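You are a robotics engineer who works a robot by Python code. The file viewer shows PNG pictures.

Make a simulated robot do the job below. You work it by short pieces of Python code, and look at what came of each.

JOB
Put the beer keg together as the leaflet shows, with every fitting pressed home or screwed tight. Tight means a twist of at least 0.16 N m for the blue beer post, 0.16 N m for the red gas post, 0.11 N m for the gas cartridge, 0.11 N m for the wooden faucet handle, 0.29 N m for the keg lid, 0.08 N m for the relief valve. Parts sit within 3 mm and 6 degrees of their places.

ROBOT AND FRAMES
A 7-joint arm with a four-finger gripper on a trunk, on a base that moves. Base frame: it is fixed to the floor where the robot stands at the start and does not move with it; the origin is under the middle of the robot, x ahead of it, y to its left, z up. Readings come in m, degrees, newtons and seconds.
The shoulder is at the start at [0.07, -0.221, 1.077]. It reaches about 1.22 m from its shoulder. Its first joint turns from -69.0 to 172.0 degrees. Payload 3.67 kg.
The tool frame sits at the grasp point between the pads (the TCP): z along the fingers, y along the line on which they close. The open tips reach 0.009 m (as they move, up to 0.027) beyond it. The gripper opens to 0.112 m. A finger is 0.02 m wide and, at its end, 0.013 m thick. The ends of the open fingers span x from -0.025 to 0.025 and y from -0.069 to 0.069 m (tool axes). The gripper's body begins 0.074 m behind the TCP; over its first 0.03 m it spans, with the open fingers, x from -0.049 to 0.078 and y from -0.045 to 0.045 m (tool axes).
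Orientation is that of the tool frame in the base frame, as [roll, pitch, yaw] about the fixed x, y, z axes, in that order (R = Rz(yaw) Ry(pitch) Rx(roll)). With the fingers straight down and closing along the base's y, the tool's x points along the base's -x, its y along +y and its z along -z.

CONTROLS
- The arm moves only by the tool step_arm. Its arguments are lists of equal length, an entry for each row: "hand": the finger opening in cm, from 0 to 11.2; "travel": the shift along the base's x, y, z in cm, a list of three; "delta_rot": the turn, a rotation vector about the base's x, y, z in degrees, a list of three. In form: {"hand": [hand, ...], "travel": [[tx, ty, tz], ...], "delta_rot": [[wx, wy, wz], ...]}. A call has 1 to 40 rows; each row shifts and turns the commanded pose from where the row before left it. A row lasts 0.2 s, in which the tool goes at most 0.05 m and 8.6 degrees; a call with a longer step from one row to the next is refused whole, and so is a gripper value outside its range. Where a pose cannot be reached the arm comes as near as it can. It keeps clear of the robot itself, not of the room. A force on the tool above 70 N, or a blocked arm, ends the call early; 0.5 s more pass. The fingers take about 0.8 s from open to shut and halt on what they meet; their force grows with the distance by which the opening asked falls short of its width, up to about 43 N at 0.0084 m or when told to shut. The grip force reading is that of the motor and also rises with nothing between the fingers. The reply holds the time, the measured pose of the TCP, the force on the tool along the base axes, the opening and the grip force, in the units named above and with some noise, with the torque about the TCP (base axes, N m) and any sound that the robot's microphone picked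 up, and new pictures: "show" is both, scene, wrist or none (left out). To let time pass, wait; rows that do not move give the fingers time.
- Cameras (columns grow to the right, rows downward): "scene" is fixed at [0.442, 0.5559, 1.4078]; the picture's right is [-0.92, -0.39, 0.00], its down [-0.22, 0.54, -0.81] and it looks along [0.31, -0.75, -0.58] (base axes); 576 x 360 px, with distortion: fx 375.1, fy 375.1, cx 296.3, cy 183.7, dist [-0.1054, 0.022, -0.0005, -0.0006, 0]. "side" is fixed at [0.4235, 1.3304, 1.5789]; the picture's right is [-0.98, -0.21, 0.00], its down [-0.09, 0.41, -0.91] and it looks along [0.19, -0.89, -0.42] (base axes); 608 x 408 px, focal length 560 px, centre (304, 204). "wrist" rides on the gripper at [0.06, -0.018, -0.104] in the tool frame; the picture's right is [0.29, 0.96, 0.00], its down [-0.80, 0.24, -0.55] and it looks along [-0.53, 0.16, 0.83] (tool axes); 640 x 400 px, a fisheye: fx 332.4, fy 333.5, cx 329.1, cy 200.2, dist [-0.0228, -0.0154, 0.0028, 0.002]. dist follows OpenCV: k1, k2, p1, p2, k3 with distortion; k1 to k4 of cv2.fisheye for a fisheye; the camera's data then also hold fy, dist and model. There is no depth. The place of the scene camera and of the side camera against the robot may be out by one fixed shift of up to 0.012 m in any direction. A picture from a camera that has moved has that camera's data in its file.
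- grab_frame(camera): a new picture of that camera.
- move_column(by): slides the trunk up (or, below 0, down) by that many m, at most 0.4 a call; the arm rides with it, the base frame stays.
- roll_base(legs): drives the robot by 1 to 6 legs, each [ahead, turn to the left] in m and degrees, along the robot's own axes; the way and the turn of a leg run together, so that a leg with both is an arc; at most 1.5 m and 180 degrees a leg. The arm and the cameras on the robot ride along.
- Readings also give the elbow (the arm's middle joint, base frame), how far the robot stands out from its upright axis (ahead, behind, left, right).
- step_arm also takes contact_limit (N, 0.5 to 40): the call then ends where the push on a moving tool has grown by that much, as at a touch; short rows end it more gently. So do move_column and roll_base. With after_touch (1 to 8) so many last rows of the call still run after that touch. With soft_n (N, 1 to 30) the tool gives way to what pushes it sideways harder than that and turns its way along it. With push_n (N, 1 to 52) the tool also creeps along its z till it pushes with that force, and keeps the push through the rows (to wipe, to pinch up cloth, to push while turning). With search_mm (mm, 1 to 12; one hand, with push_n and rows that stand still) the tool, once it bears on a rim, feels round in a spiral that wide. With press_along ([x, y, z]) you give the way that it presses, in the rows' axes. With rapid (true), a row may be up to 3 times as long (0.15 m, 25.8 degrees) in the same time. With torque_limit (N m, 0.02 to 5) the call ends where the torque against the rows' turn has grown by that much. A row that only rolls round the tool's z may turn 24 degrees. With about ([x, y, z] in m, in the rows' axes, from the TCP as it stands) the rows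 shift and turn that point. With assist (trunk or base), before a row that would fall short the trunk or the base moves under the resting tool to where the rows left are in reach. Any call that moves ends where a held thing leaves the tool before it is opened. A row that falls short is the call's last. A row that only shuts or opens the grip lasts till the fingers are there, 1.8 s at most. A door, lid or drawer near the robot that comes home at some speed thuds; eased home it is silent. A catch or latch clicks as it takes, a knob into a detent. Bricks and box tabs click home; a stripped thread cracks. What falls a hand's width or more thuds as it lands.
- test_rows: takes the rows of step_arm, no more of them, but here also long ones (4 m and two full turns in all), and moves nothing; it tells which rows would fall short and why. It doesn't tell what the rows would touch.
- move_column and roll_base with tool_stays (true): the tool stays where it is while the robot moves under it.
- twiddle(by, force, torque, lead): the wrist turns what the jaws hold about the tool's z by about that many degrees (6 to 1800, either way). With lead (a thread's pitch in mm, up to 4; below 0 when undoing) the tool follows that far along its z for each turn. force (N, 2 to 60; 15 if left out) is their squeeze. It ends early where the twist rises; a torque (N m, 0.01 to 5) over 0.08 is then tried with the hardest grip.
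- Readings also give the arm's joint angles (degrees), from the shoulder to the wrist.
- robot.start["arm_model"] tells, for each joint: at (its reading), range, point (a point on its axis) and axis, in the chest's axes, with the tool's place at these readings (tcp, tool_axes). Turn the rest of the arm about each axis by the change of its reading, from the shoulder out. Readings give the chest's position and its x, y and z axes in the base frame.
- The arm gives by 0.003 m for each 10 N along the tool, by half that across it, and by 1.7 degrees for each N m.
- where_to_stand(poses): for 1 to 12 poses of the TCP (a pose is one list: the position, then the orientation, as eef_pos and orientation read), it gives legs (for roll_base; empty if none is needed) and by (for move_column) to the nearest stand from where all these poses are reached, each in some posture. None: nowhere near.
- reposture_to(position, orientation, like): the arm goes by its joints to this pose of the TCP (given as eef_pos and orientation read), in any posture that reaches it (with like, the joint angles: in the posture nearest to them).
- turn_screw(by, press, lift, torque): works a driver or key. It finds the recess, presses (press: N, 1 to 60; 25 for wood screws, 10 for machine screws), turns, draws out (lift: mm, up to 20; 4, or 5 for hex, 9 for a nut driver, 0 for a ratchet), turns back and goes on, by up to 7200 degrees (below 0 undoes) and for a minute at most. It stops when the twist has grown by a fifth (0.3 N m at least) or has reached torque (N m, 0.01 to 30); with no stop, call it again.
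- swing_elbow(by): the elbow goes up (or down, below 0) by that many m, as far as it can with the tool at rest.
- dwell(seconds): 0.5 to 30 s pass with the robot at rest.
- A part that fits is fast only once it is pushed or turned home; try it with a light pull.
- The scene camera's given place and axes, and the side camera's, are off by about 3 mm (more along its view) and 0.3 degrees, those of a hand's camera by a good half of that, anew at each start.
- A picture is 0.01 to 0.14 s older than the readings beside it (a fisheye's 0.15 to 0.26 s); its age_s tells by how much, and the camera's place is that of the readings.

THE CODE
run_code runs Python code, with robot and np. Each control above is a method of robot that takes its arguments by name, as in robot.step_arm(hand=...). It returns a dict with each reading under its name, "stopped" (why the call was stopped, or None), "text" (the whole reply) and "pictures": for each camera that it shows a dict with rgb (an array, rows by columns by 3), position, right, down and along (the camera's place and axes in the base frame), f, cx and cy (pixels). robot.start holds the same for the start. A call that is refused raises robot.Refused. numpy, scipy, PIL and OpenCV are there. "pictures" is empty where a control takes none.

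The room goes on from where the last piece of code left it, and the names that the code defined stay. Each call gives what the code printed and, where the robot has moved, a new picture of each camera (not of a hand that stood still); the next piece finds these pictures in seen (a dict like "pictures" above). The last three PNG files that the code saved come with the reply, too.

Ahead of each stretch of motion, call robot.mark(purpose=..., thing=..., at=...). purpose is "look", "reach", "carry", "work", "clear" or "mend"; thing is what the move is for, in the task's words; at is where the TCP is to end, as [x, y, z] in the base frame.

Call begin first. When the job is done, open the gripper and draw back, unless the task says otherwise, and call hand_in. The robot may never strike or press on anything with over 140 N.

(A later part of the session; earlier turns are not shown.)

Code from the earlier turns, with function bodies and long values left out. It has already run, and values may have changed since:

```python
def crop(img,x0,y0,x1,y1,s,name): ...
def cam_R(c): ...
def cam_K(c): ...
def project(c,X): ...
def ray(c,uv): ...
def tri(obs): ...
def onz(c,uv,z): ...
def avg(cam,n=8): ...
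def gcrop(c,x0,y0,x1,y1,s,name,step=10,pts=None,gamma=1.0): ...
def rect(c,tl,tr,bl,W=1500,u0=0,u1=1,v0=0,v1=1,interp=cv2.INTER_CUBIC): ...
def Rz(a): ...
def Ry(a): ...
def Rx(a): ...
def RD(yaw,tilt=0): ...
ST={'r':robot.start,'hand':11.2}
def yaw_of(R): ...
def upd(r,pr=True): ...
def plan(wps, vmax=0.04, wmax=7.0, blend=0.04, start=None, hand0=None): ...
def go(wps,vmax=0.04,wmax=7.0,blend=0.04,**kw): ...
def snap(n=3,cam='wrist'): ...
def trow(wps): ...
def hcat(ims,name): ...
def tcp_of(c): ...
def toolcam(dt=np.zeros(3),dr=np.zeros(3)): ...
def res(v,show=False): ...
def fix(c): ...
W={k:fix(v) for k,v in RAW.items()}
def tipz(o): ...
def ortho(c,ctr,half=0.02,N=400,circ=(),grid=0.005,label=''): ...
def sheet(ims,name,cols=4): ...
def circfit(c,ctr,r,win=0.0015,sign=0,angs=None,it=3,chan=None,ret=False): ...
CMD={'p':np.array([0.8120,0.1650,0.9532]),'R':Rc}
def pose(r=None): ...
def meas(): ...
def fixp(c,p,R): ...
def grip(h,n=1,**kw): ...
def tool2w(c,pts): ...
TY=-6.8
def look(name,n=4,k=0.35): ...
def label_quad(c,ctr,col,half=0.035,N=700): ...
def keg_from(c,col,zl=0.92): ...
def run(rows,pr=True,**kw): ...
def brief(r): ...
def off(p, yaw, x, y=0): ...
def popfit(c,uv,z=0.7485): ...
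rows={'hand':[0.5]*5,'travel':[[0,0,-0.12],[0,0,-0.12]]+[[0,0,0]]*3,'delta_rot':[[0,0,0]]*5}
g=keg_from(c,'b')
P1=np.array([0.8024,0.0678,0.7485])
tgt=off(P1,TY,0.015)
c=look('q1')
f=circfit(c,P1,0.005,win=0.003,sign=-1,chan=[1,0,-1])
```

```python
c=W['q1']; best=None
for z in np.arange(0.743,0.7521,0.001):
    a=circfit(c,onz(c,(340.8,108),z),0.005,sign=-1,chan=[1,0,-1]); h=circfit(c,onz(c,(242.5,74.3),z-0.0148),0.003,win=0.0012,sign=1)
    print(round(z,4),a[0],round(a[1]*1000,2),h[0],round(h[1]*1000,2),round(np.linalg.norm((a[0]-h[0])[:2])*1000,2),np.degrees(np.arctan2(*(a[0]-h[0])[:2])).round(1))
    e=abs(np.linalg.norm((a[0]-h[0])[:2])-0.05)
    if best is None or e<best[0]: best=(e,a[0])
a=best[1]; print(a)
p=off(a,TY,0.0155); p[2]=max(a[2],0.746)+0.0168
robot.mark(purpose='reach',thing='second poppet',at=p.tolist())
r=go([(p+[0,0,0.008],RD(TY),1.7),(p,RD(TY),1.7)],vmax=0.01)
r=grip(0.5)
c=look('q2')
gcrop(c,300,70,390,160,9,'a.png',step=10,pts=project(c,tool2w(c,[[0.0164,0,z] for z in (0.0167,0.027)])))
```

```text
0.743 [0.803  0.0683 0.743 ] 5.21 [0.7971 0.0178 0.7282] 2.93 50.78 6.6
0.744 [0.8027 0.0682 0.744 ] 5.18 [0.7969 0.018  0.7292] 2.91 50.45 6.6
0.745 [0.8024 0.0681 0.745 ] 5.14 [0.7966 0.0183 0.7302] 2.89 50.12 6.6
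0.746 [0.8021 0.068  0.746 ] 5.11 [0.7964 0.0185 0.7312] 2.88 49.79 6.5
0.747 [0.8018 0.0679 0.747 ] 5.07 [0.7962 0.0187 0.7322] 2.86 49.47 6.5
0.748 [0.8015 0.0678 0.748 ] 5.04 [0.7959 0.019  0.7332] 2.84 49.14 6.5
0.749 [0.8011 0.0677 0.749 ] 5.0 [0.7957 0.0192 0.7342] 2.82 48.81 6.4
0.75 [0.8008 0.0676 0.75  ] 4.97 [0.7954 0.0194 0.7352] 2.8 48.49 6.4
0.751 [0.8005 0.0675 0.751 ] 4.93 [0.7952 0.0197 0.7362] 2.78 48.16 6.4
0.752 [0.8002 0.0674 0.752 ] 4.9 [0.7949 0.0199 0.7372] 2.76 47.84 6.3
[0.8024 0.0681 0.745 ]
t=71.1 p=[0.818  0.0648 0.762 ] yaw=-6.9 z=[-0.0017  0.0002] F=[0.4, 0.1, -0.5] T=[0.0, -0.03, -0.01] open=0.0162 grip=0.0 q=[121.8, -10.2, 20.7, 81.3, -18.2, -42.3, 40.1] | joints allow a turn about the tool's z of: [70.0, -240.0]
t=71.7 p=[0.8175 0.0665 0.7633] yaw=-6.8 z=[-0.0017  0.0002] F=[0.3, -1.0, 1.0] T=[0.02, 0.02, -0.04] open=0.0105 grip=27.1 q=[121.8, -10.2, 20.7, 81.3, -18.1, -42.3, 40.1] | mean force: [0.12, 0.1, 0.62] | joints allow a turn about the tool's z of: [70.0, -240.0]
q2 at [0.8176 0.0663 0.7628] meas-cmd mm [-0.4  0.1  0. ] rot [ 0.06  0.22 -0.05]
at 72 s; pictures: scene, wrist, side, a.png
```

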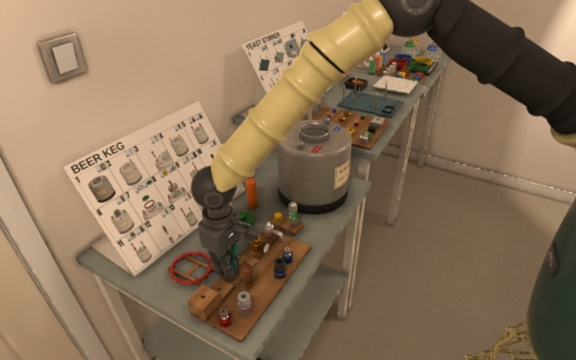

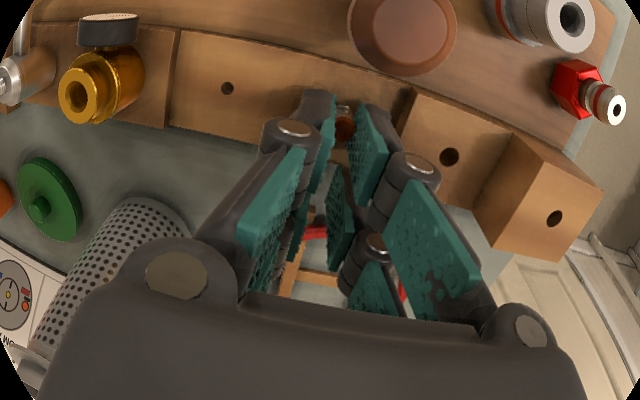

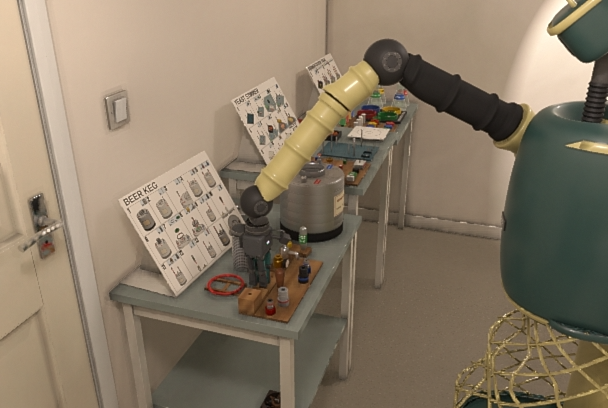

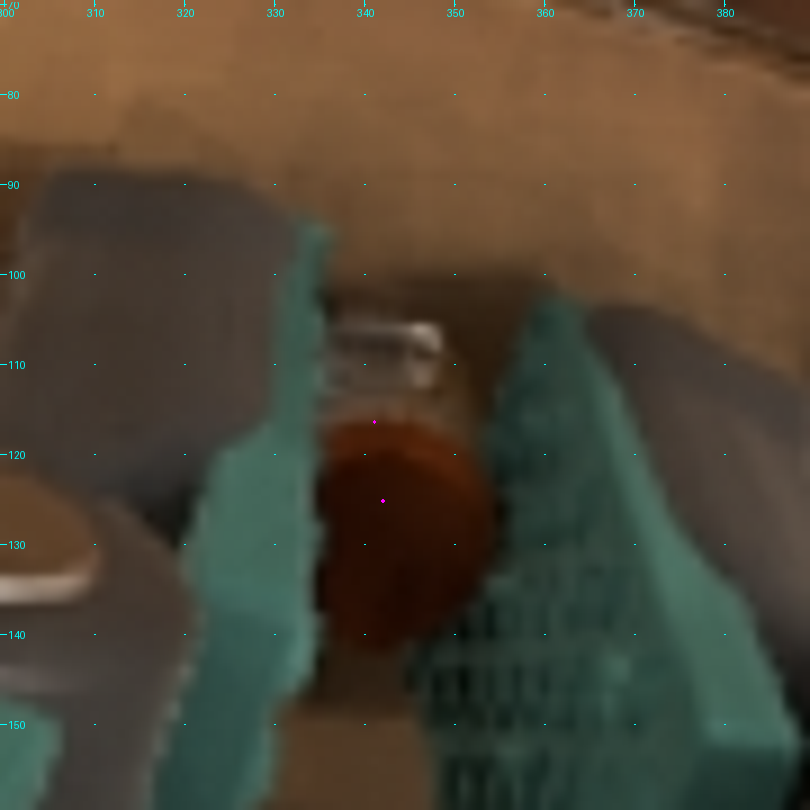

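```python
c=W['q2']; best=None
for z in np.arange(0.743,0.7501,0.0005):
    a=onz(c,(341.2,129.2),z); h=circfit(c,onz(c,(227,88),z-0.0148),0.003,win=0.0012,sign=1)
    d=np.linalg.norm((a-h[0])[:2]); 
    if best is None or abs(d-0.05)<best[0]: best=(abs(d-0.05),c['R'].T@(a-c['P']),z)
print(best)
HX=best[1][0]; HZ=best[1][2]
p=CMD['p'].copy()
GS=np.array([0.7602,-0.2445,0.9325])
tgt=off(GS,TY,HX); tgt[2]=1.008
robot.mark(purpose='carry',thing='second poppet',at=tgt.tolist())
r=go([(p+[0,0,0.025],RD(TY),None)],vmax=0.015)
r=go([(p+[-0.004,0,0.13],RD(TY),None),((0.785,-0.11,1.015),RD(TY),None),(tgt,RD(TY),None)],vmax=0.045,blend=0.07)
c=look('q3'); g=keg_from(c,'r')
gcrop(c,300,60,390,150,9,'a.png',step=10,pts=project(c,[g+[0,0,0.003]]))
```

```text
(np.float64(6.805178859650013e-05), array([0.015 , 0.0001, 0.0158]), np.float64(0.7469999999999996))
t=72.9 p=[0.8166 0.0653 0.7878] yaw=-6.8 z=[-0.0017  0.0002] F=[-0.1, 0.0, -0.2] T=[0.01, 0.0, 0.01] open=0.0105 grip=26.8 q=[123.6, -9.5, 21.6, 81.8, -18.4, -43.8, 40.4] | joints allow a turn about the tool's z of: [70.0, -240.0]
t=75.8 p=[ 0.7753 -0.2474  1.0071] yaw=-6.8 z=[0.0002 0.0017] F=[0.0, -0.4, 0.0] T=[-0.01, 0.01, 0.03] open=0.0105 grip=27.3 q=[146.5, 16.0, 13.0, 96.5, -25.0, -54.9, 24.3] | joints allow a turn about the tool's z of: [150.0, -220.0]
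q3 at [ 0.775  -0.2465  1.0076] meas-cmd mm [-0.3 -0.7 -1.2] rot [ 0.14  0.07 -0.05]
 label r [ 0.7188 -0.2557  0.92  ] -6.2 [15.98 35.99] 0.043 -> stud [ 0.7602 -0.2457  0.9325]
at 76 s; pictures: scene, wrist, side, a.png
```

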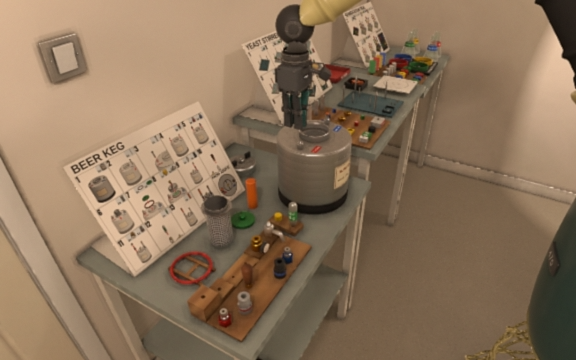

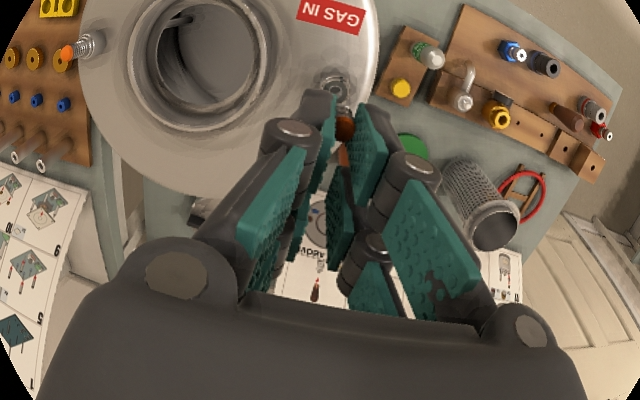

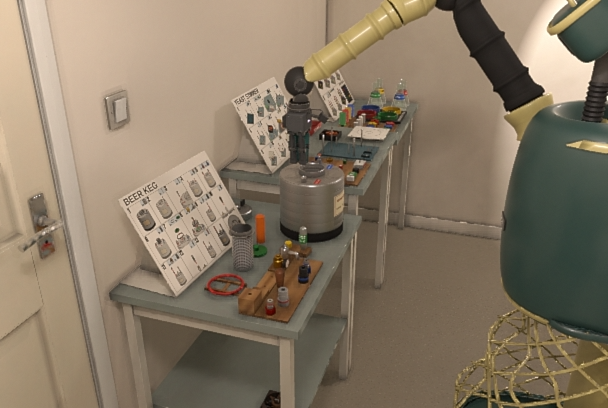

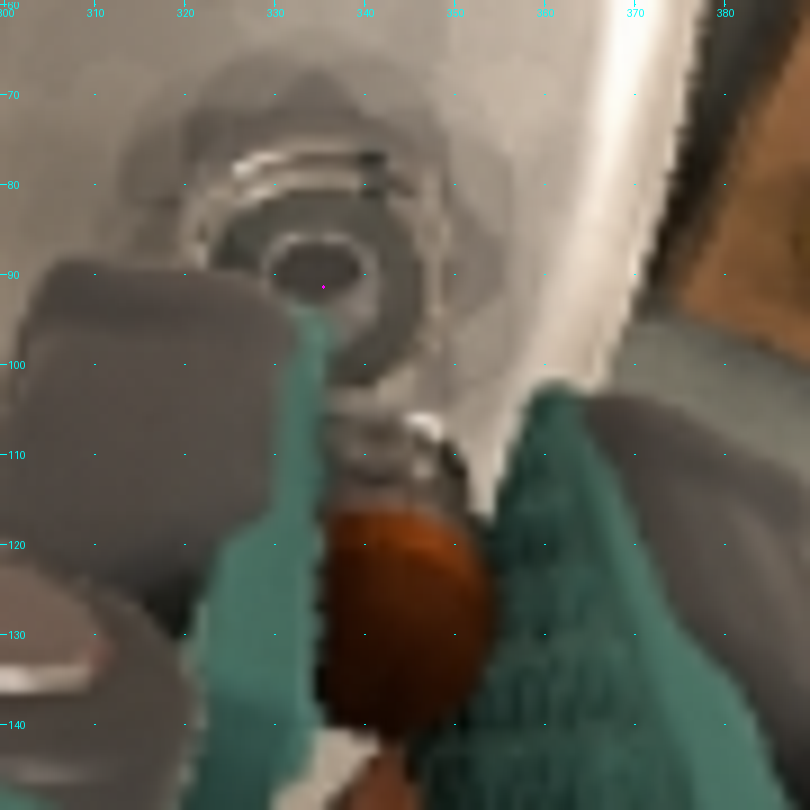

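```python
c=W['q3']; h=onz(c,(334.9,91.6),0.9355); print(h)
tgt=off(h,TY,HX,0.0)
robot.mark(purpose='carry',thing='second poppet',at=[tgt[0],tgt[1],0.967])
r=go([((tgt[0],tgt[1],0.980),RD(TY),None)],vmax=0.012)
c=look('q4'); g=keg_from(c,'r'); e=c['R'].T@(g-c['P']); print('stud in tool',e)
tgt=off(g+[0,-0.0002,0],TY,HX)
r=go([((tgt[0],tgt[1],0.977),RD(TY),None),((tgt[0],tgt[1],0.960),RD(TY),None)],vmax=0.002,contact_limit=5)
c=look('q5'); g=keg_from(c,'r'); print('stud in tool',c['R'].T@(g-c['P']))
hcat([gcrop(W['q4'],310,75,370,145,9,None,step=10),gcrop(c,310,75,370,145,9,None,step=10)],'a.png')
```

```text
[ 0.7604 -0.246   0.9355]
t=76.8 p=[ 0.7759 -0.249   0.98  ] yaw=-6.8 z=[0. 0.] F=[0.7, 0.0, -0.3] T=[0.01, 0.03, -0.03] open=0.0105 grip=26.6 q=[144.9, 15.6, 12.4, 97.4, -25.3, -52.3, 24.5] | joints allow a turn about the tool's z of: [150.0, -220.0]
q4 at [ 0.7753 -0.248   0.9799] meas-cmd mm [-0.  -0.7 -0.2] rot [ 0.03  0.03 -0.07]
 label r [ 0.719  -0.2555  0.92  ] -6.16 [15.56 35.01] 0.043 -> stud [ 0.7604 -0.2456  0.9325]
stud in tool [0.015  0.0006 0.0474]
t=79.4 p=[ 0.776  -0.2473  0.9665] yaw=-6.8 z=[0. 0.] F=[-0.8, 0.0, 1.4] T=[-0.01, 0.02, -0.03] open=0.0105 grip=27.2 q=[144.0, 15.4, 12.1, 97.6, -25.4, -51.0, 24.6] | joints allow a turn about the tool's z of: [150.0, -220.0] | stopped in row 10: the force on the tool changed by as much as was asked; the commanded pose now lies on the row's line, as far along as the tool got
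  rebased [ 0.7753 -0.2476  0.9665] meas [ 0.7754 -0.2474  0.9665]
q5 at [ 0.7753 -0.2475  0.9665] meas-cmd mm [0.1 0.2 0. ] rot [ 0.02  0.03 -0.02]
 label r [ 0.7192 -0.2554  0.92  ] -6.2 [15.79 35.66] 0.039 -> stud [ 0.7605 -0.2454  0.9325]
stud in tool [0.015  0.0003 0.034 ]
at 79 s; pictures: scene, wrist, side, a.png
```

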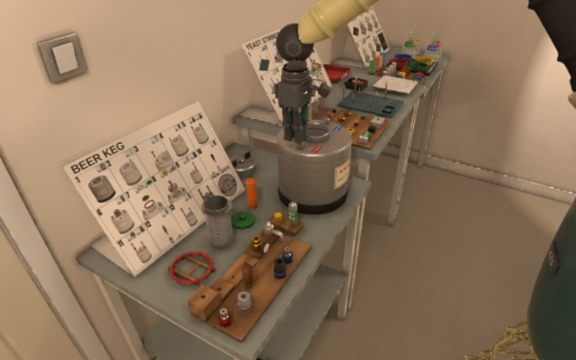

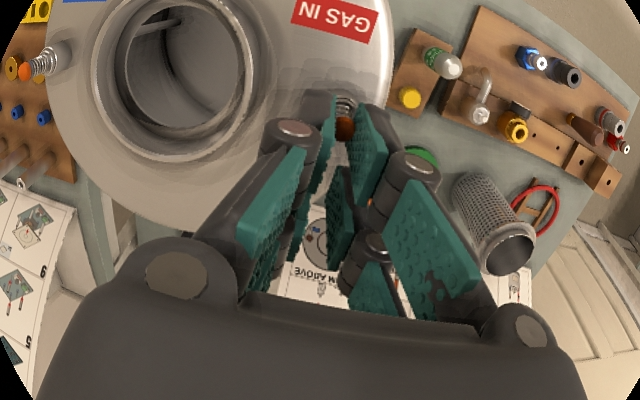

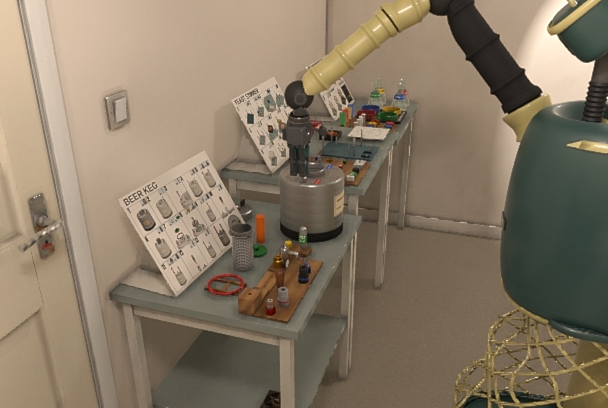

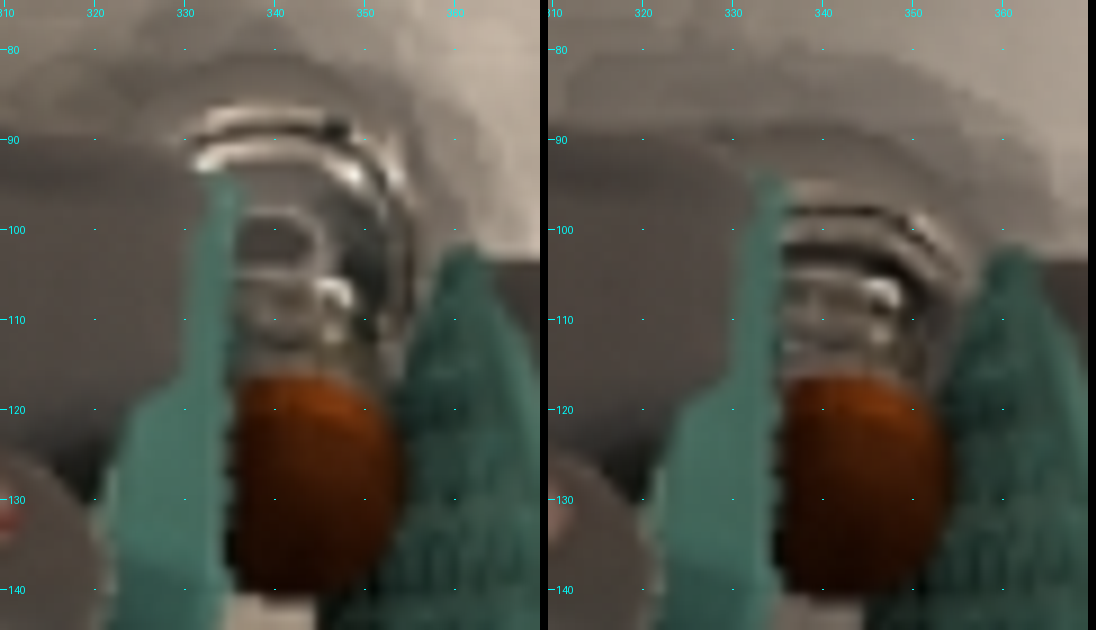

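```python
robot.mark(purpose='clear',thing='second poppet',at=(CMD['p']+[0,0,0.03]).tolist())
r=grip(2.1)
RP=np.array([0.7560,0.1798,0.767])
r=go([(CMD['p']+[0,0,0.03],RD(TY),2.6)],vmax=0.015)
c=look('q6'); g=keg_from(c,'r')
im0=gcrop(c,300,60,390,150,6,None,step=10,pts=project(c,[g+[0,0,0.003],g+[0,0,0.018]]))
tgt=RP+[0,0,0.037]
robot.mark(purpose='reach',thing='red gas post',at=tgt.tolist())
r=go([((0.77,-0.10,0.99),RD(TY),None),((tgt[0],tgt[1]-0.02,0.885),RD(TY),3.2),(tgt,RD(TY),3.2)],vmax=0.045,blend=0.06)
c=look('r1')
for z in (0.764,0.767,0.77):
    print(z,circfit(c,np.r_[RP[:2],z],0.0075,win=0.003,sign=-1),circfit(c,np.r_[RP[:2],z],0.0028,win=0.002,sign=1))
    for k,uv in(('q2',(616.5,110)),('s1',(489,70)),('t3',(365,21))): print('   ',k,circfit(W[k],onz(W[k],uv,z),0.0075,sign=-1))
hcat([im0,gcrop(c,280,80,380,180,8,None,step=10,pts=project(c,tool2w(c,[[0,0,z] for z in (0.037,0.057,0.077)])))],'a.png')
hcat([gcrop(W['q2'],540,50,640,140,7,None,step=10),gcrop(W['s1'],425,20,515,100,7,None,step=10)],'b.png')
```

```text
t=79.9 p=[ 0.7761 -0.2477  0.9661] yaw=-6.8 z=[0.0002 0.0017] F=[-0.7, -0.6, -0.9] T=[0.04, 0.01, 0.03] open=0.0213 grip=0.1 q=[144.0, 15.4, 12.1, 97.6, -25.4, -51.1, 24.5] | mean force: [0.55, -0.51, 0.32] | joints allow a turn about the tool's z of: [150.0, -220.0]
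t=81.0 p=[ 0.776  -0.2475  0.9974] yaw=-6.8 z=[0.0002 0.0017] F=[-0.3, -0.3, 0.4] T=[-0.01, -0.01, 0.03] open=0.0262 grip=0.0 q=[146.0, 15.4, 12.4, 96.8, -24.5, -53.8, 23.9] | joints allow a turn about the tool's z of: [150.0, -220.0]
q6 at [ 0.7754 -0.2476  0.9969] meas-cmd mm [ 0.1 -0.2  1.1] rot [ 0.07  0.04 -0.06]
 label r [ 0.7196 -0.2559  0.92  ] -6.18 [16.08 36.25] 0.041 -> stud [ 0.761  -0.2459  0.9325]
t=84.2 p=[0.7559 0.1779 0.8048] yaw=-6.9 z=[0. 0.] F=[-0.1, 0.6, -0.5] T=[0.0, -0.02, 0.02] open=0.0318 grip=0.0 q=[125.8, -15.1, 29.5, 83.4, -22.2, -44.6, 52.5] | joints allow a turn about the tool's z of: [30.0, -250.0]
r1 at [0.7558 0.1794 0.8041] meas-cmd mm [-0.6 -1.2  0.3] rot [-0.    0.05 -0.14]
0.764 (array([0.7576, 0.1793, 0.764 ]), np.float64(0.007127395314846604), 0.13873828041829991, 72) (array([0.7576, 0.1792, 0.764 ]), np.float64(0.0029041416355915406), 0.012438528766268, 72)
    q2 (array([0.7566, 0.1825, 0.764 ]), np.float64(0.00720560178342442), 0.07535590702146232, 72)
    s1 (array([0.757 , 0.1819, 0.764 ]), np.float64(0.0074063682032733105), 0.11231603506746098, 72)
    t3 (array([0.7555, 0.1808, 0.764 ]), np.float64(0.007502440596189976), 0.18480685442701483, 72)
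0.767 (array([0.7563, 0.179 , 0.767 ]), np.float64(0.0069695400561132735), 0.11835332527335976, 72) (array([0.7563, 0.179 , 0.767 ]), np.float64(0.002850643137790793), 0.02084815493993801, 72)
    q2 (array([0.7566, 0.1788, 0.767 ]), np.float64(0.006995793568061901), 0.07397688308340404, 72)
    s1 (array([0.7568, 0.1802, 0.767 ]), np.float64(0.007250883097331361), 0.08349585425283584, 72)
    t3 (array([0.7555, 0.1805, 0.767 ]), np.float64(0.0074095704375713575), 0.16438055353732622, 72)
0.77 (array([0.755 , 0.1788, 0.77  ]), np.float64(0.006824240484311125), 0.11837690974814781, 72) (array([0.755 , 0.1788, 0.77  ]), np.float64(0.002785323975455416), 0.0018282124089850915, 72)
    q2 (array([0.7566, 0.1751, 0.77  ]), np.float64(0.006786582983208055), 0.07326247424201213, 72)
    s1 (array([0.7565, 0.1786, 0.77  ]), np.float64(0.007089603392642869), 0.08370061464907114, 72)
    t3 (array([0.7555, 0.1801, 0.77  ]), np.float64(0.007336737123246835), 0.18795800914550706, 72)
at 84 s; pictures: scene, wrist, side, a.png, b.png
```

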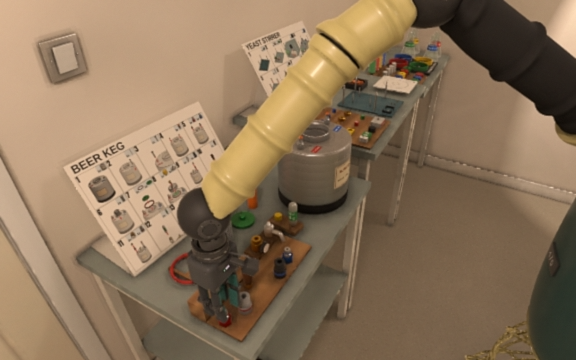

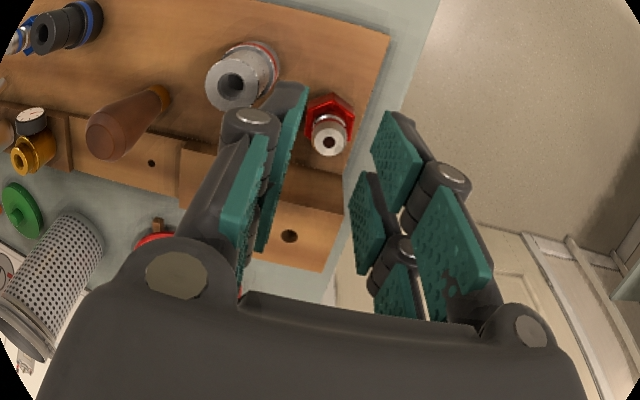

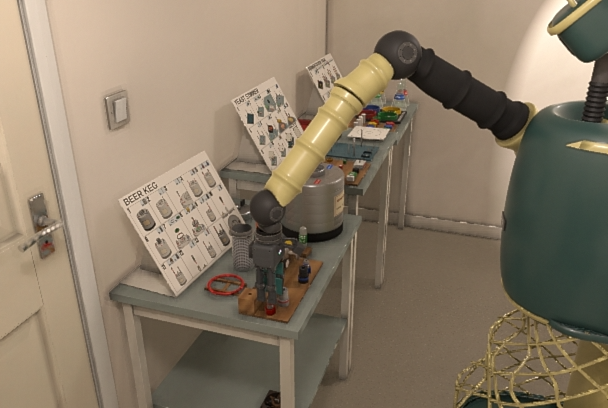

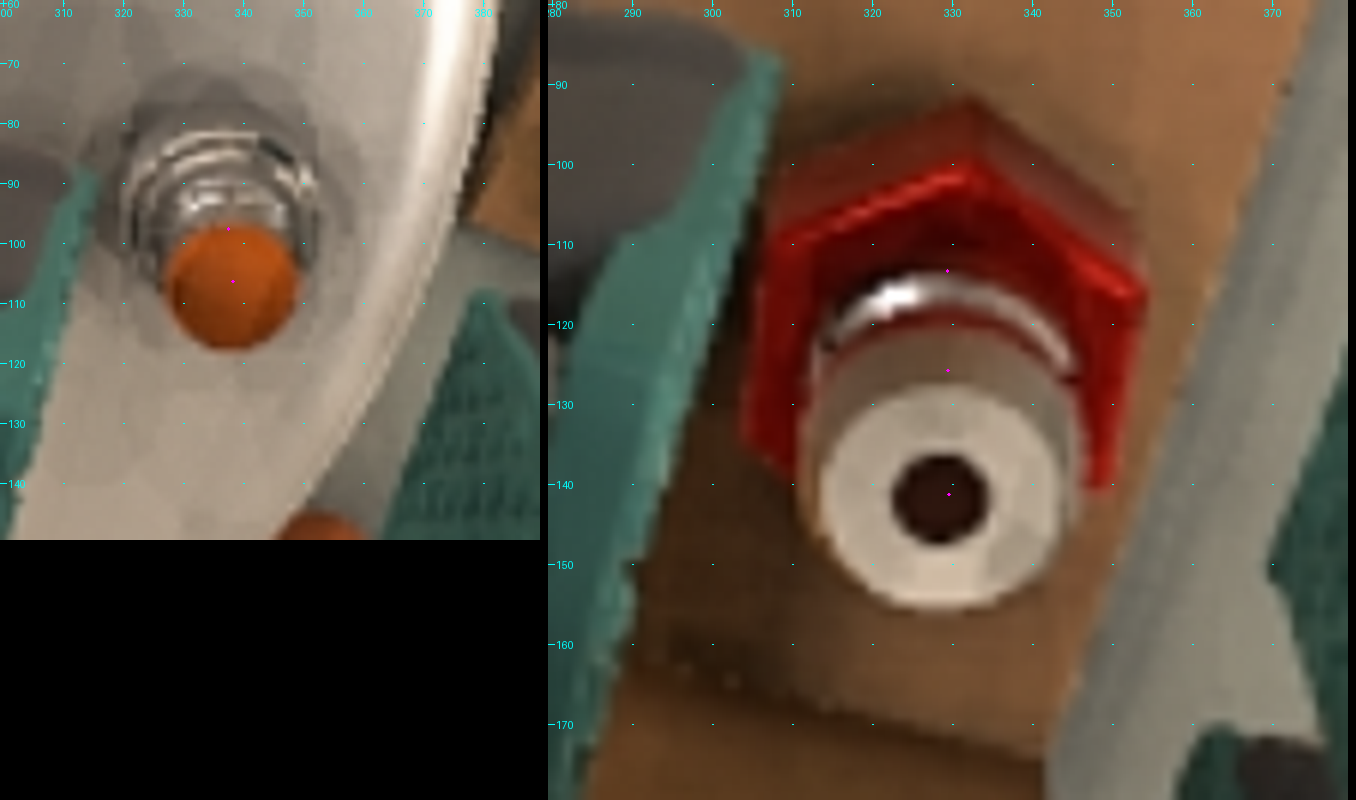

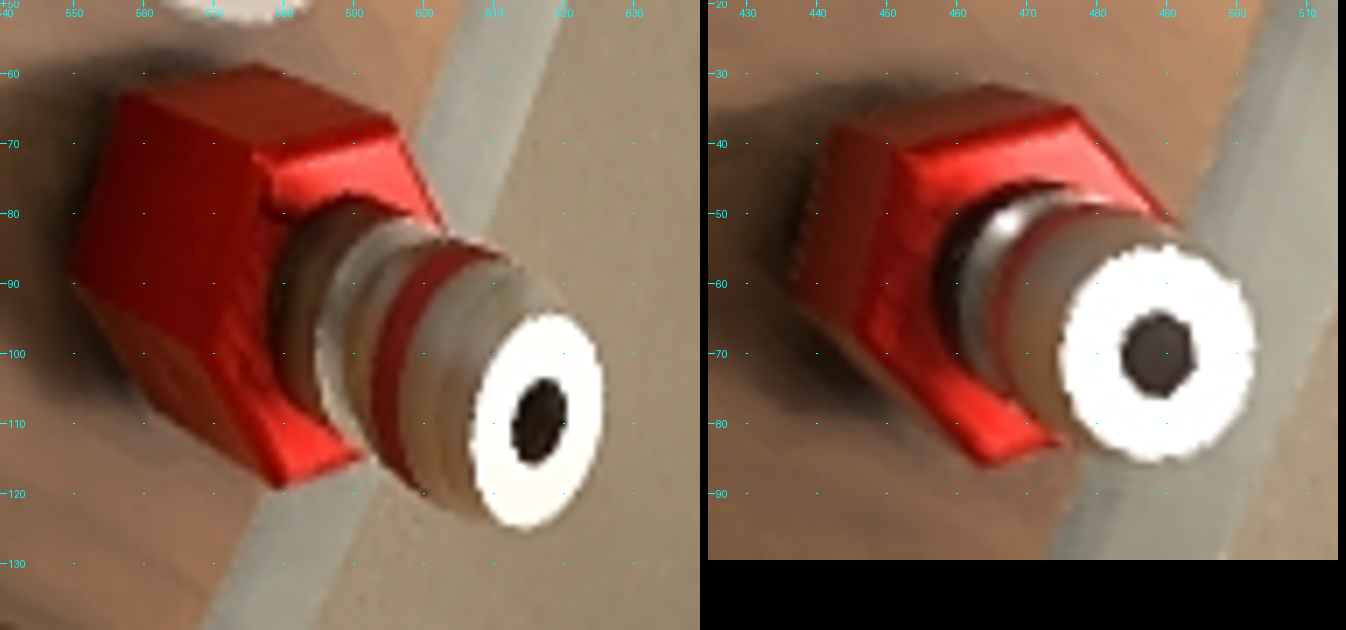

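```python
c=W['r1']; a=circfit(c,np.r_[RP[:2],0.767],0.0028,win=0.002,sign=1)[0]
def z_at(c,uv,axis,r,zs=np.arange(0.70,1.15,0.0002),near=True):
    # height at which the pixel's ray is r from a vertical axis, on the camera's side
    P=np.array([onz(c,uv,z) for z in zs]); d=np.hypot(P[:,0]-axis[0],P[:,1]-axis[1]); i=d.argmin()
    if near: j=i+np.abs(d[i:]-r).argmin()
    else: j=np.abs(d[:i+1]-r).argmin()
    return round(zs[j],4)
print('hex bottom',z_at(c,(332.3,91.8),a,0.01386),'hex top',z_at(c,(332,100),a,0.01386))
c2=W['q2']; a2=[0.7566,0.1788]
print([z_at(c2,uv,a2,0.01386) for uv in((556.5,63),(549.5,89),(575,71),(568,99))])
p=np.r_[a[:2],0.7745]
robot.mark(purpose='reach',thing='red gas post',at=p.tolist())
r=go([(p+[0,0,0.012],RD(TY),2.5),(p,RD(TY),2.4)],vmax=0.012)
r=grip(0.6)
c=look('r2')
im0=gcrop(c,280,80,390,200,6,None,step=10,pts=project(c,tool2w(c,[[0,0,z] for z in (0.0075,0.027,0.049)])))
p=CMD['p'].copy()
GS=np.array([0.7606,-0.2455,0.9325])
tgt=GS.copy(); tgt[2]=1.018
robot.mark(purpose='carry',thing='red gas post',at=tgt.tolist())
r=go([(p+[0,0,0.075],RD(TY),None),((0.758,0.10,0.94),RD(TY),None),((0.76,-0.11,1.03),RD(TY),None),(tgt,RD(TY),None)],vmax=0.04,blend=0.05)
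c=look('r3'); g=keg_from(c,'r')
hcat([im0,gcrop(c,280,80,390,200,6,None,step=10,pts=project(c,[g,g+[0,0,0.02]]))],'a.png')
```

```text
hex bottom 0.7288 hex top 0.745
[np.float64(0.7286), np.float64(0.7286), np.float64(0.744), np.float64(0.745)]
t=85.7 p=[0.7569 0.1801 0.7746] yaw=-6.8 z=[-0.0035  0.0004] F=[-0.2, 0.4, -0.1] T=[0.01, -0.04, -0.03] open=0.0246 grip=0.1 q=[123.2, -15.5, 28.8, 82.7, -23.6, -43.2, 53.2] | joints allow a turn about the tool's z of: [30.0, -250.0]
t=86.7 p=[0.7567 0.1798 0.7746] yaw=-6.8 z=[-0.0035  0.0004] F=[-0.2, -1.2, 1.0] T=[0.01, 0.01, 0.0] open=0.0123 grip=25.5 q=[123.2, -15.5, 28.8, 82.8, -23.6, -43.1, 53.2] | mean force: [0.07, -0.03, 0.51] | joints allow a turn about the tool's z of: [30.0, -250.0]
r2 at [0.7562 0.1791 0.7746] meas-cmd mm [-0.1  0.2  0.2] rot [ 0.01  0.27 -0.06]
t=90.4 p=[ 0.7625 -0.2463  1.019 ] yaw=-6.8 z=[0. 0.] F=[0.8, 0.3, -0.2] T=[0.01, 0.01, -0.01] open=0.0123 grip=25.1 q=[147.0, 20.5, 17.6, 98.3, -31.9, -57.4, 30.0] | joints allow a turn about the tool's z of: [170.0, -220.0]
r3 at [ 0.761  -0.2457  1.0183] meas-cmd mm [ 1.1 -0.4  1. ] rot [ 0.08  0.03 -0.05]
 label r [ 0.719  -0.2556  0.92  ] -6.24 [15.95 35.97] 0.034 -> stud [ 0.7603 -0.2457  0.9325]
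at 90 s; pictures: scene, wrist, side, a.png
```

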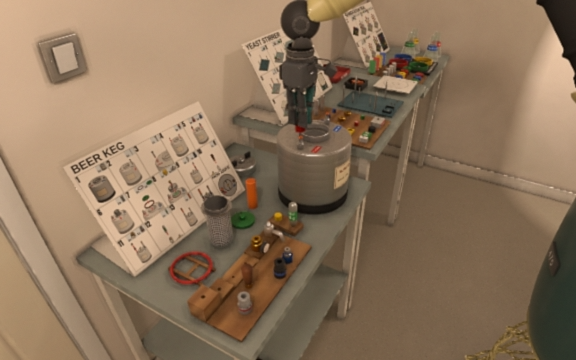

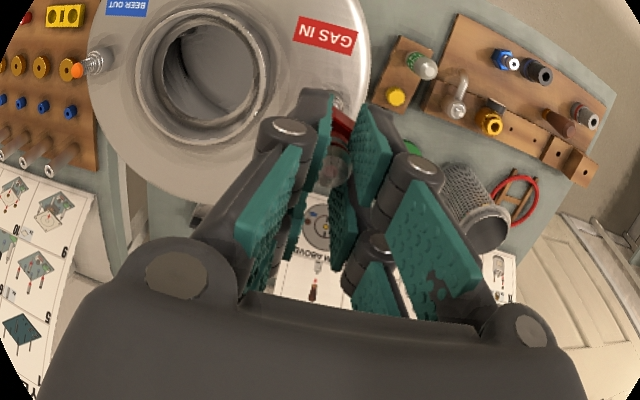

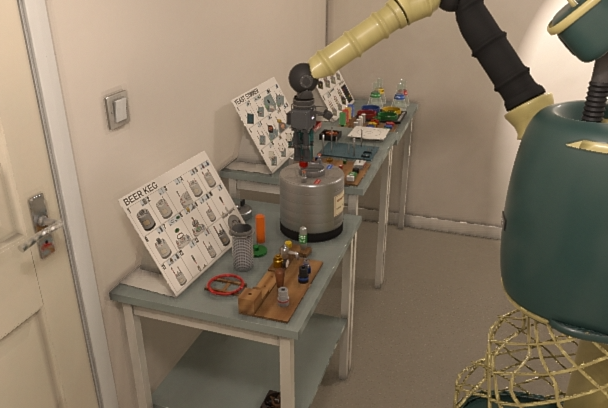

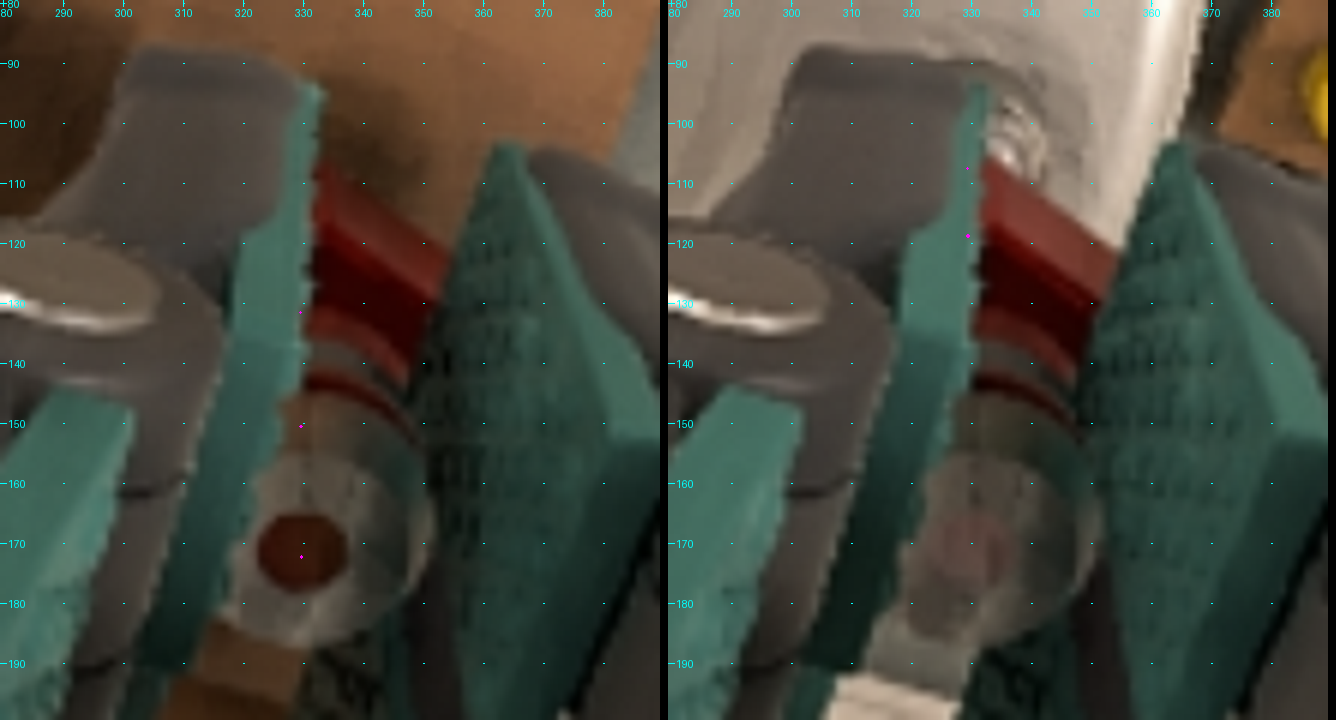

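```python
robot.mark(purpose='carry',thing='red gas post',at=[g[0],g[1],0.972])
r=go([((g[0],g[1],1.004),RD(TY),None),((g[0],g[1],0.988),RD(TY),None)],vmax=0.008)
c=look('r4'); g=keg_from(c,'r'); print('stud in tool',c['R'].T@(g-c['P']))
r=go([((g[0],g[1],0.985),RD(TY),None),((g[0],g[1],0.962),RD(TY),None)],vmax=0.002,contact_limit=4)
c=look('r5'); g=keg_from(c,'r'); print('stud in tool',c['R'].T@(g-c['P']))
S1=avg('scene',6); D1=avg('side',6)
hcat([gcrop(S1,282,120,322,160,14,None),gcrop(D1,285,152,325,192,14,None)],'b.png')
```

```text
t=91.9 p=[ 0.7589 -0.2445  0.9874] yaw=-6.9 z=[0.0002 0.0017] F=[0.1, 0.8, -0.1] T=[0.0, 0.02, -0.02] open=0.0123 grip=25.6 q=[145.4, 20.1, 16.8, 99.5, -32.4, -54.3, 30.5] | joints allow a turn about the tool's z of: [170.0, -220.0]
r4 at [ 0.7602 -0.2453  0.9877] meas-cmd mm [-0.4  1.2 -0.7] rot [ 0.06  0.04 -0.12]
 label r [ 0.7195 -0.2551  0.92  ] -6.29 [15.82 35.62] 0.035 -> stud [ 0.7609 -0.2451  0.9325]
stud in tool [-0.0007  0.0002  0.0552]
t=94.5 p=[ 0.76   -0.2469  0.9711] yaw=-6.9 z=[0.0019 0.0015] F=[0.4, -2.5, -2.4] T=[-0.03, -0.03, -0.03] open=0.0129 grip=25.7 q=[144.4, 20.2, 16.9, 100.0, -33.3, -53.0, 31.2] | joints allow a turn about the tool's z of: [170.0, -220.0] | stopped in row 11: the force on the tool changed by as much as was asked; the commanded pose now lies on the row's line, as far along as the tool got
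  rebased [ 0.7609 -0.2451  0.9706] meas [ 0.7597 -0.246   0.9706]
r5 at [ 0.7604 -0.2454  0.9706] meas-cmd mm [-1.2 -0.9  0. ] rot [ 0.04 -0.04 -0.17]
 label r [ 0.719  -0.2551  0.92  ] -6.18 [15.82 35.71] 0.034 -> stud [ 0.7603 -0.2451  0.9325]
stud in tool [0.0002 0.0003 0.0381]
at 95 s; pictures: scene, wrist, side, b.png
```

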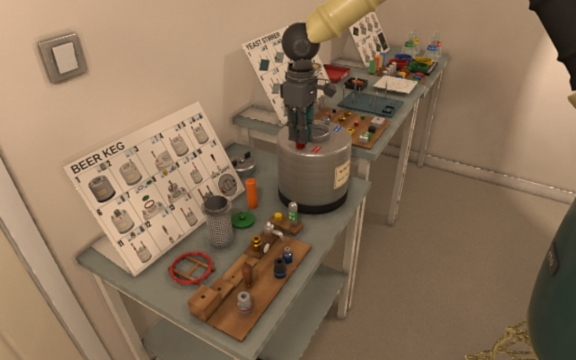

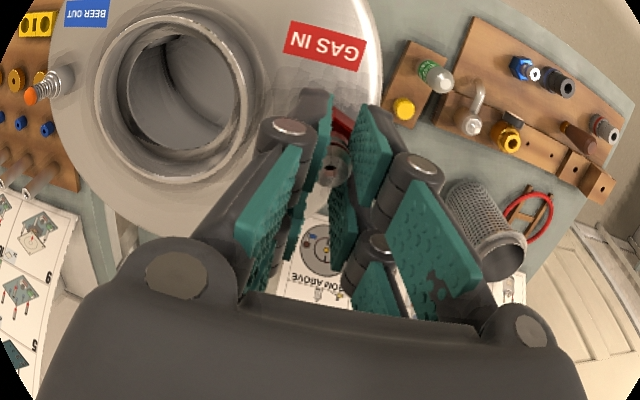

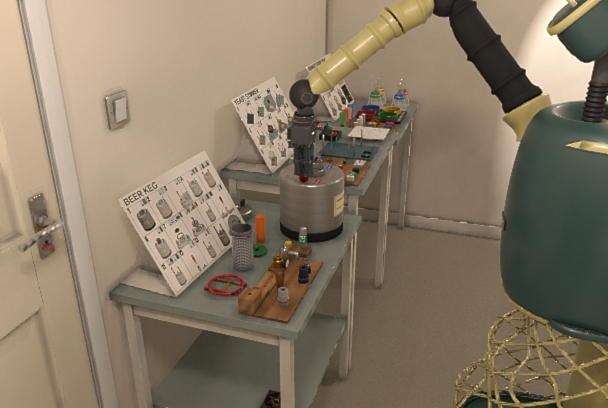

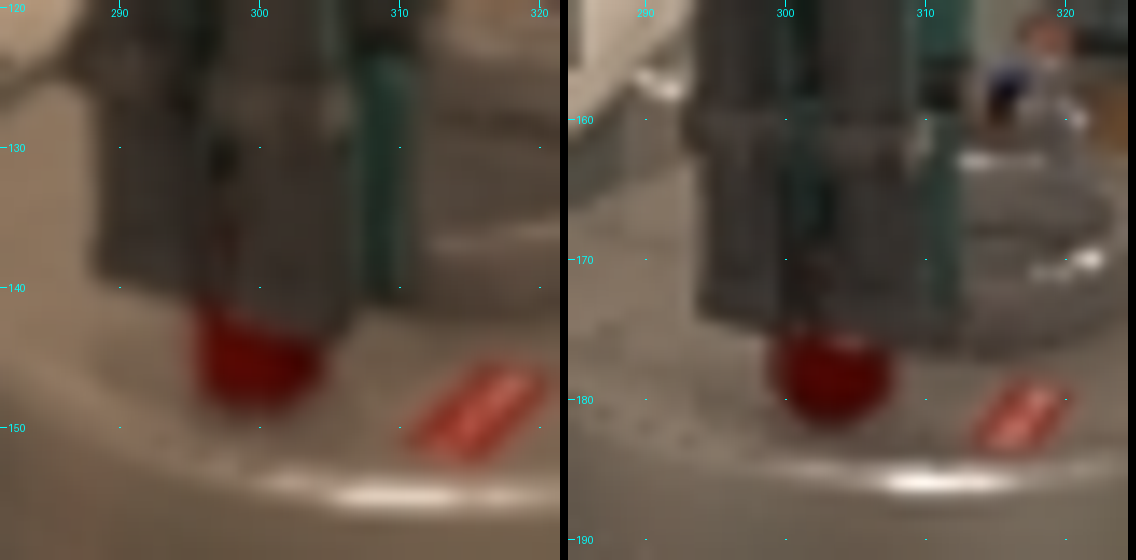

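```python
def twid(**kw):
    p0,R0=pose(); r=robot.twiddle(**kw); upd(r); ST['hand']=r['opening']*100
    m=meas(); CMD['p']=np.r_[(p0[:2]+m[0][:2])/2,m[0][2]]; CMD['R']=RD(yaw_of(m[1])); print('  rebased',CMD['p'],'meas',m[0],'yaw',yaw_of(m[1]))
    return r
robot.mark(purpose='work',thing='red gas post',at=(CMD['p']+[0,0,-0.004]).tolist())
r=twid(by=720,lead=2,torque=0.24,force=15)
print({k:v for k,v in r.items() if k not in('text','pictures')})
c=look('r6')
gcrop(c,240,60,420,240,5,'a.png',step=10)
```

```text
t=151.4 p=[ 0.7603 -0.2439  0.9684] yaw=-6.9 z=[-0.0011  0.0054] F=[-0.2, -0.1, 0.0] T=[0.02, 0.0, 0.01] open=0.0201 grip=0.1 q=[143.7, 21.0, 17.7, 100.0, -34.2, -53.2, 31.8] | mean force: [-0.24, 0.32, -0.52] | fingers rolled: 720.0 | strokes: 8
  rebased [ 0.7603 -0.2448  0.9674] meas [ 0.7601 -0.2442  0.9674] yaw -6.877829664973517
{'stopped': None, 'time': 151.4, 'eef_pos': [0.7603, -0.2439, 0.9684], 'orientation': [179.7, -0.1, 173.1], 'wrist_force': [-0.2, -0.1, 0.0], 'mean force': [-0.24, 0.32, -0.52], 'torque': [0.02, 0.0, 0.01], 'opening': 0.0201, 'grip_force': 0.1, 'joint angles': [143.7, 21.0, 17.7, 100.0, -34.2, -53.2, 31.8], 'elbow': [0.3903, -0.3981, 1.4517], 'trunk travel left (down, up)': [-0.527, 0.313], 'robot x, y, heading': [0.0045, -0.0015, -0.0], 'stands out': [0.828, 0.28, 0.3, 0.485], 'chest position': [0.0005, -0.0004, 1.079], 'chest axes': [[1.0, 0.0, -0.0004], [0.0, 1.0, 0.0008], [0.0004, -0.0008, 1.0]], 'fingers rolled': 720.0, 'strokes': 8}
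r6 at [ 0.7602 -0.2446  0.9674] meas-cmd mm [-0.2  0.6  0. ] rot [ 0.36  0.13 -0.  ]
at 151 s; pictures: scene, wrist, side, a.png
```

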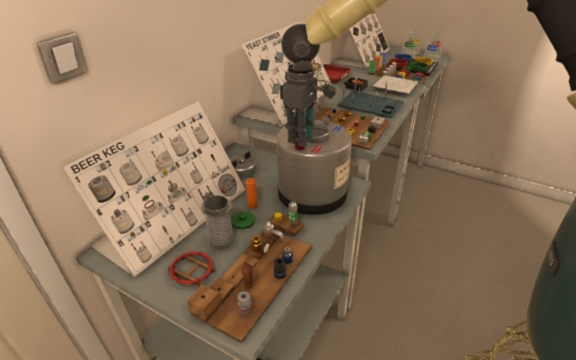

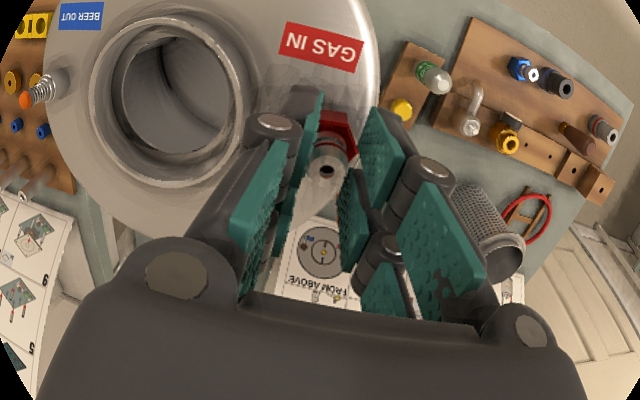

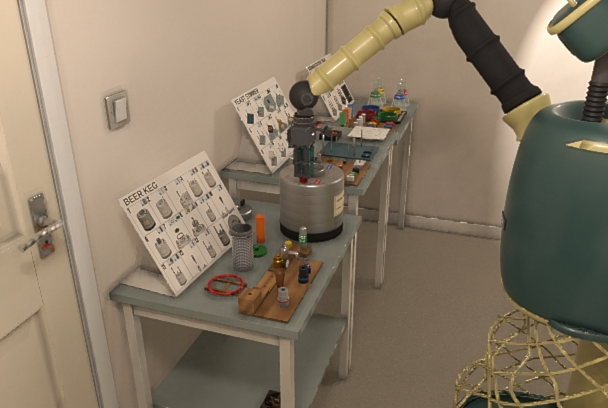

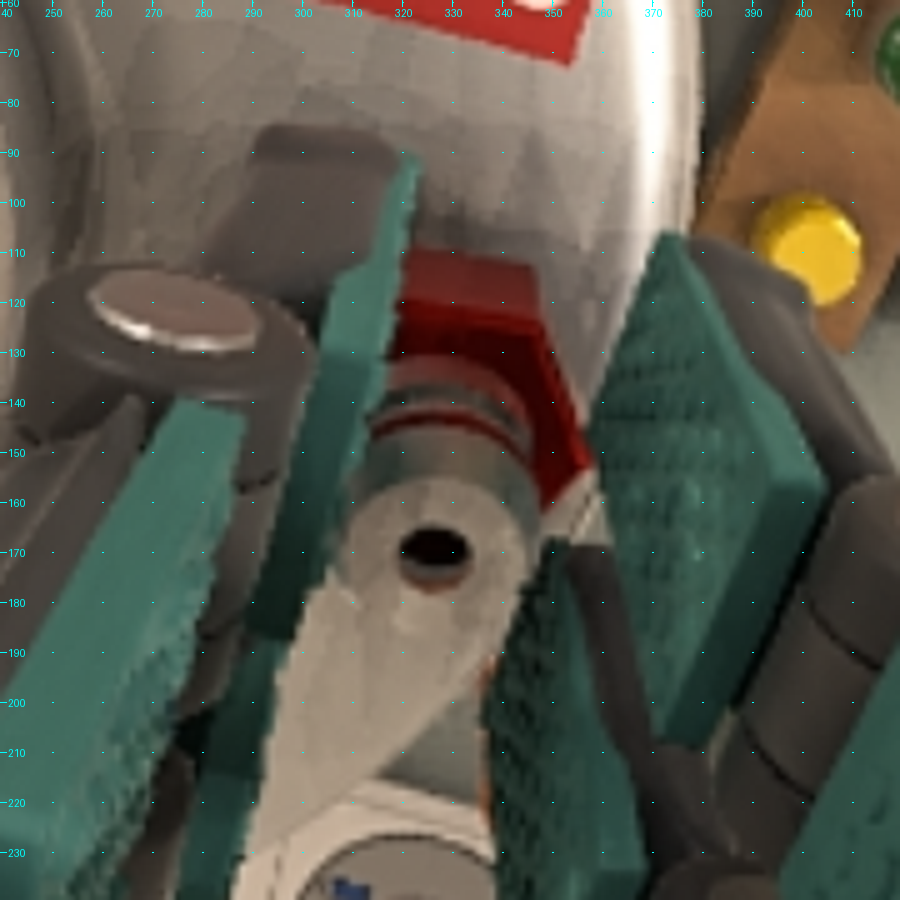

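```python
c=W['r6']; g=keg_from(c,'r'); print('stud in tool',c['R'].T@(g-c['P']))
for z in (0.957,0.959,0.961): print(z,circfit(c,onz(c,(326.6,171.2),z),0.0028,win=0.001,sign=1))
print('hex bottom',z_at(c,(346,112.6),g,0.01386),'hex top',z_at(c,(347.2,123),g,0.01386))
c=W['r5']; g5=keg_from(c,'r'); print('r5 hex bottom',z_at(c,(333,104.5),g5,0.01386))
for z in (0.961,0.963,0.965): print(z,circfit(c,onz(c,(329.6,171.3),z),0.0028,win=0.001,sign=1))
hcat([gcrop(W['r5'],300,90,370,190,8,None,step=10),gcrop(W['r6'],300,90,370,190,8,None,step=10)],'a.png')
```

```text
 label r [ 0.719  -0.2557  0.92  ] -5.89 [15.79 35.62] 0.036 -> stud [ 0.7603 -0.2458  0.9325]
stud in tool [-0.0003 -0.0013  0.0349]
0.957 (array([ 0.7617, -0.2456,  0.957 ]), np.float64(0.0029561449537729772), 0.0999622993339516, 72)
0.959 (array([ 0.7606, -0.2458,  0.959 ]), np.float64(0.0029059908988578356), 0.09963465253093286, 72)
0.961 (array([ 0.7595, -0.2459,  0.961 ]), np.float64(0.002852266712225473), 0.09934106860765793, 72)
hex bottom 0.9198 hex top 0.9346
 label r [ 0.719  -0.2551  0.92  ] -6.18 [15.82 35.71] 0.034 -> stud [ 0.7603 -0.2451  0.9325]
r5 hex bottom 0.921
0.961 (array([ 0.7607, -0.2454,  0.961 ]), np.float64(0.0024037051852243297), 0.15409672290459236, 65)
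0.963 (array([ 0.7597, -0.2456,  0.963 ]), np.float64(0.0023573241025634894), 0.1543488946687552, 65)
0.965 (array([ 0.7586, -0.2458,  0.965 ]), np.float64(0.002316261952784578), 0.1687896608561744, 65)
at 151 s; pictures: a.png
```

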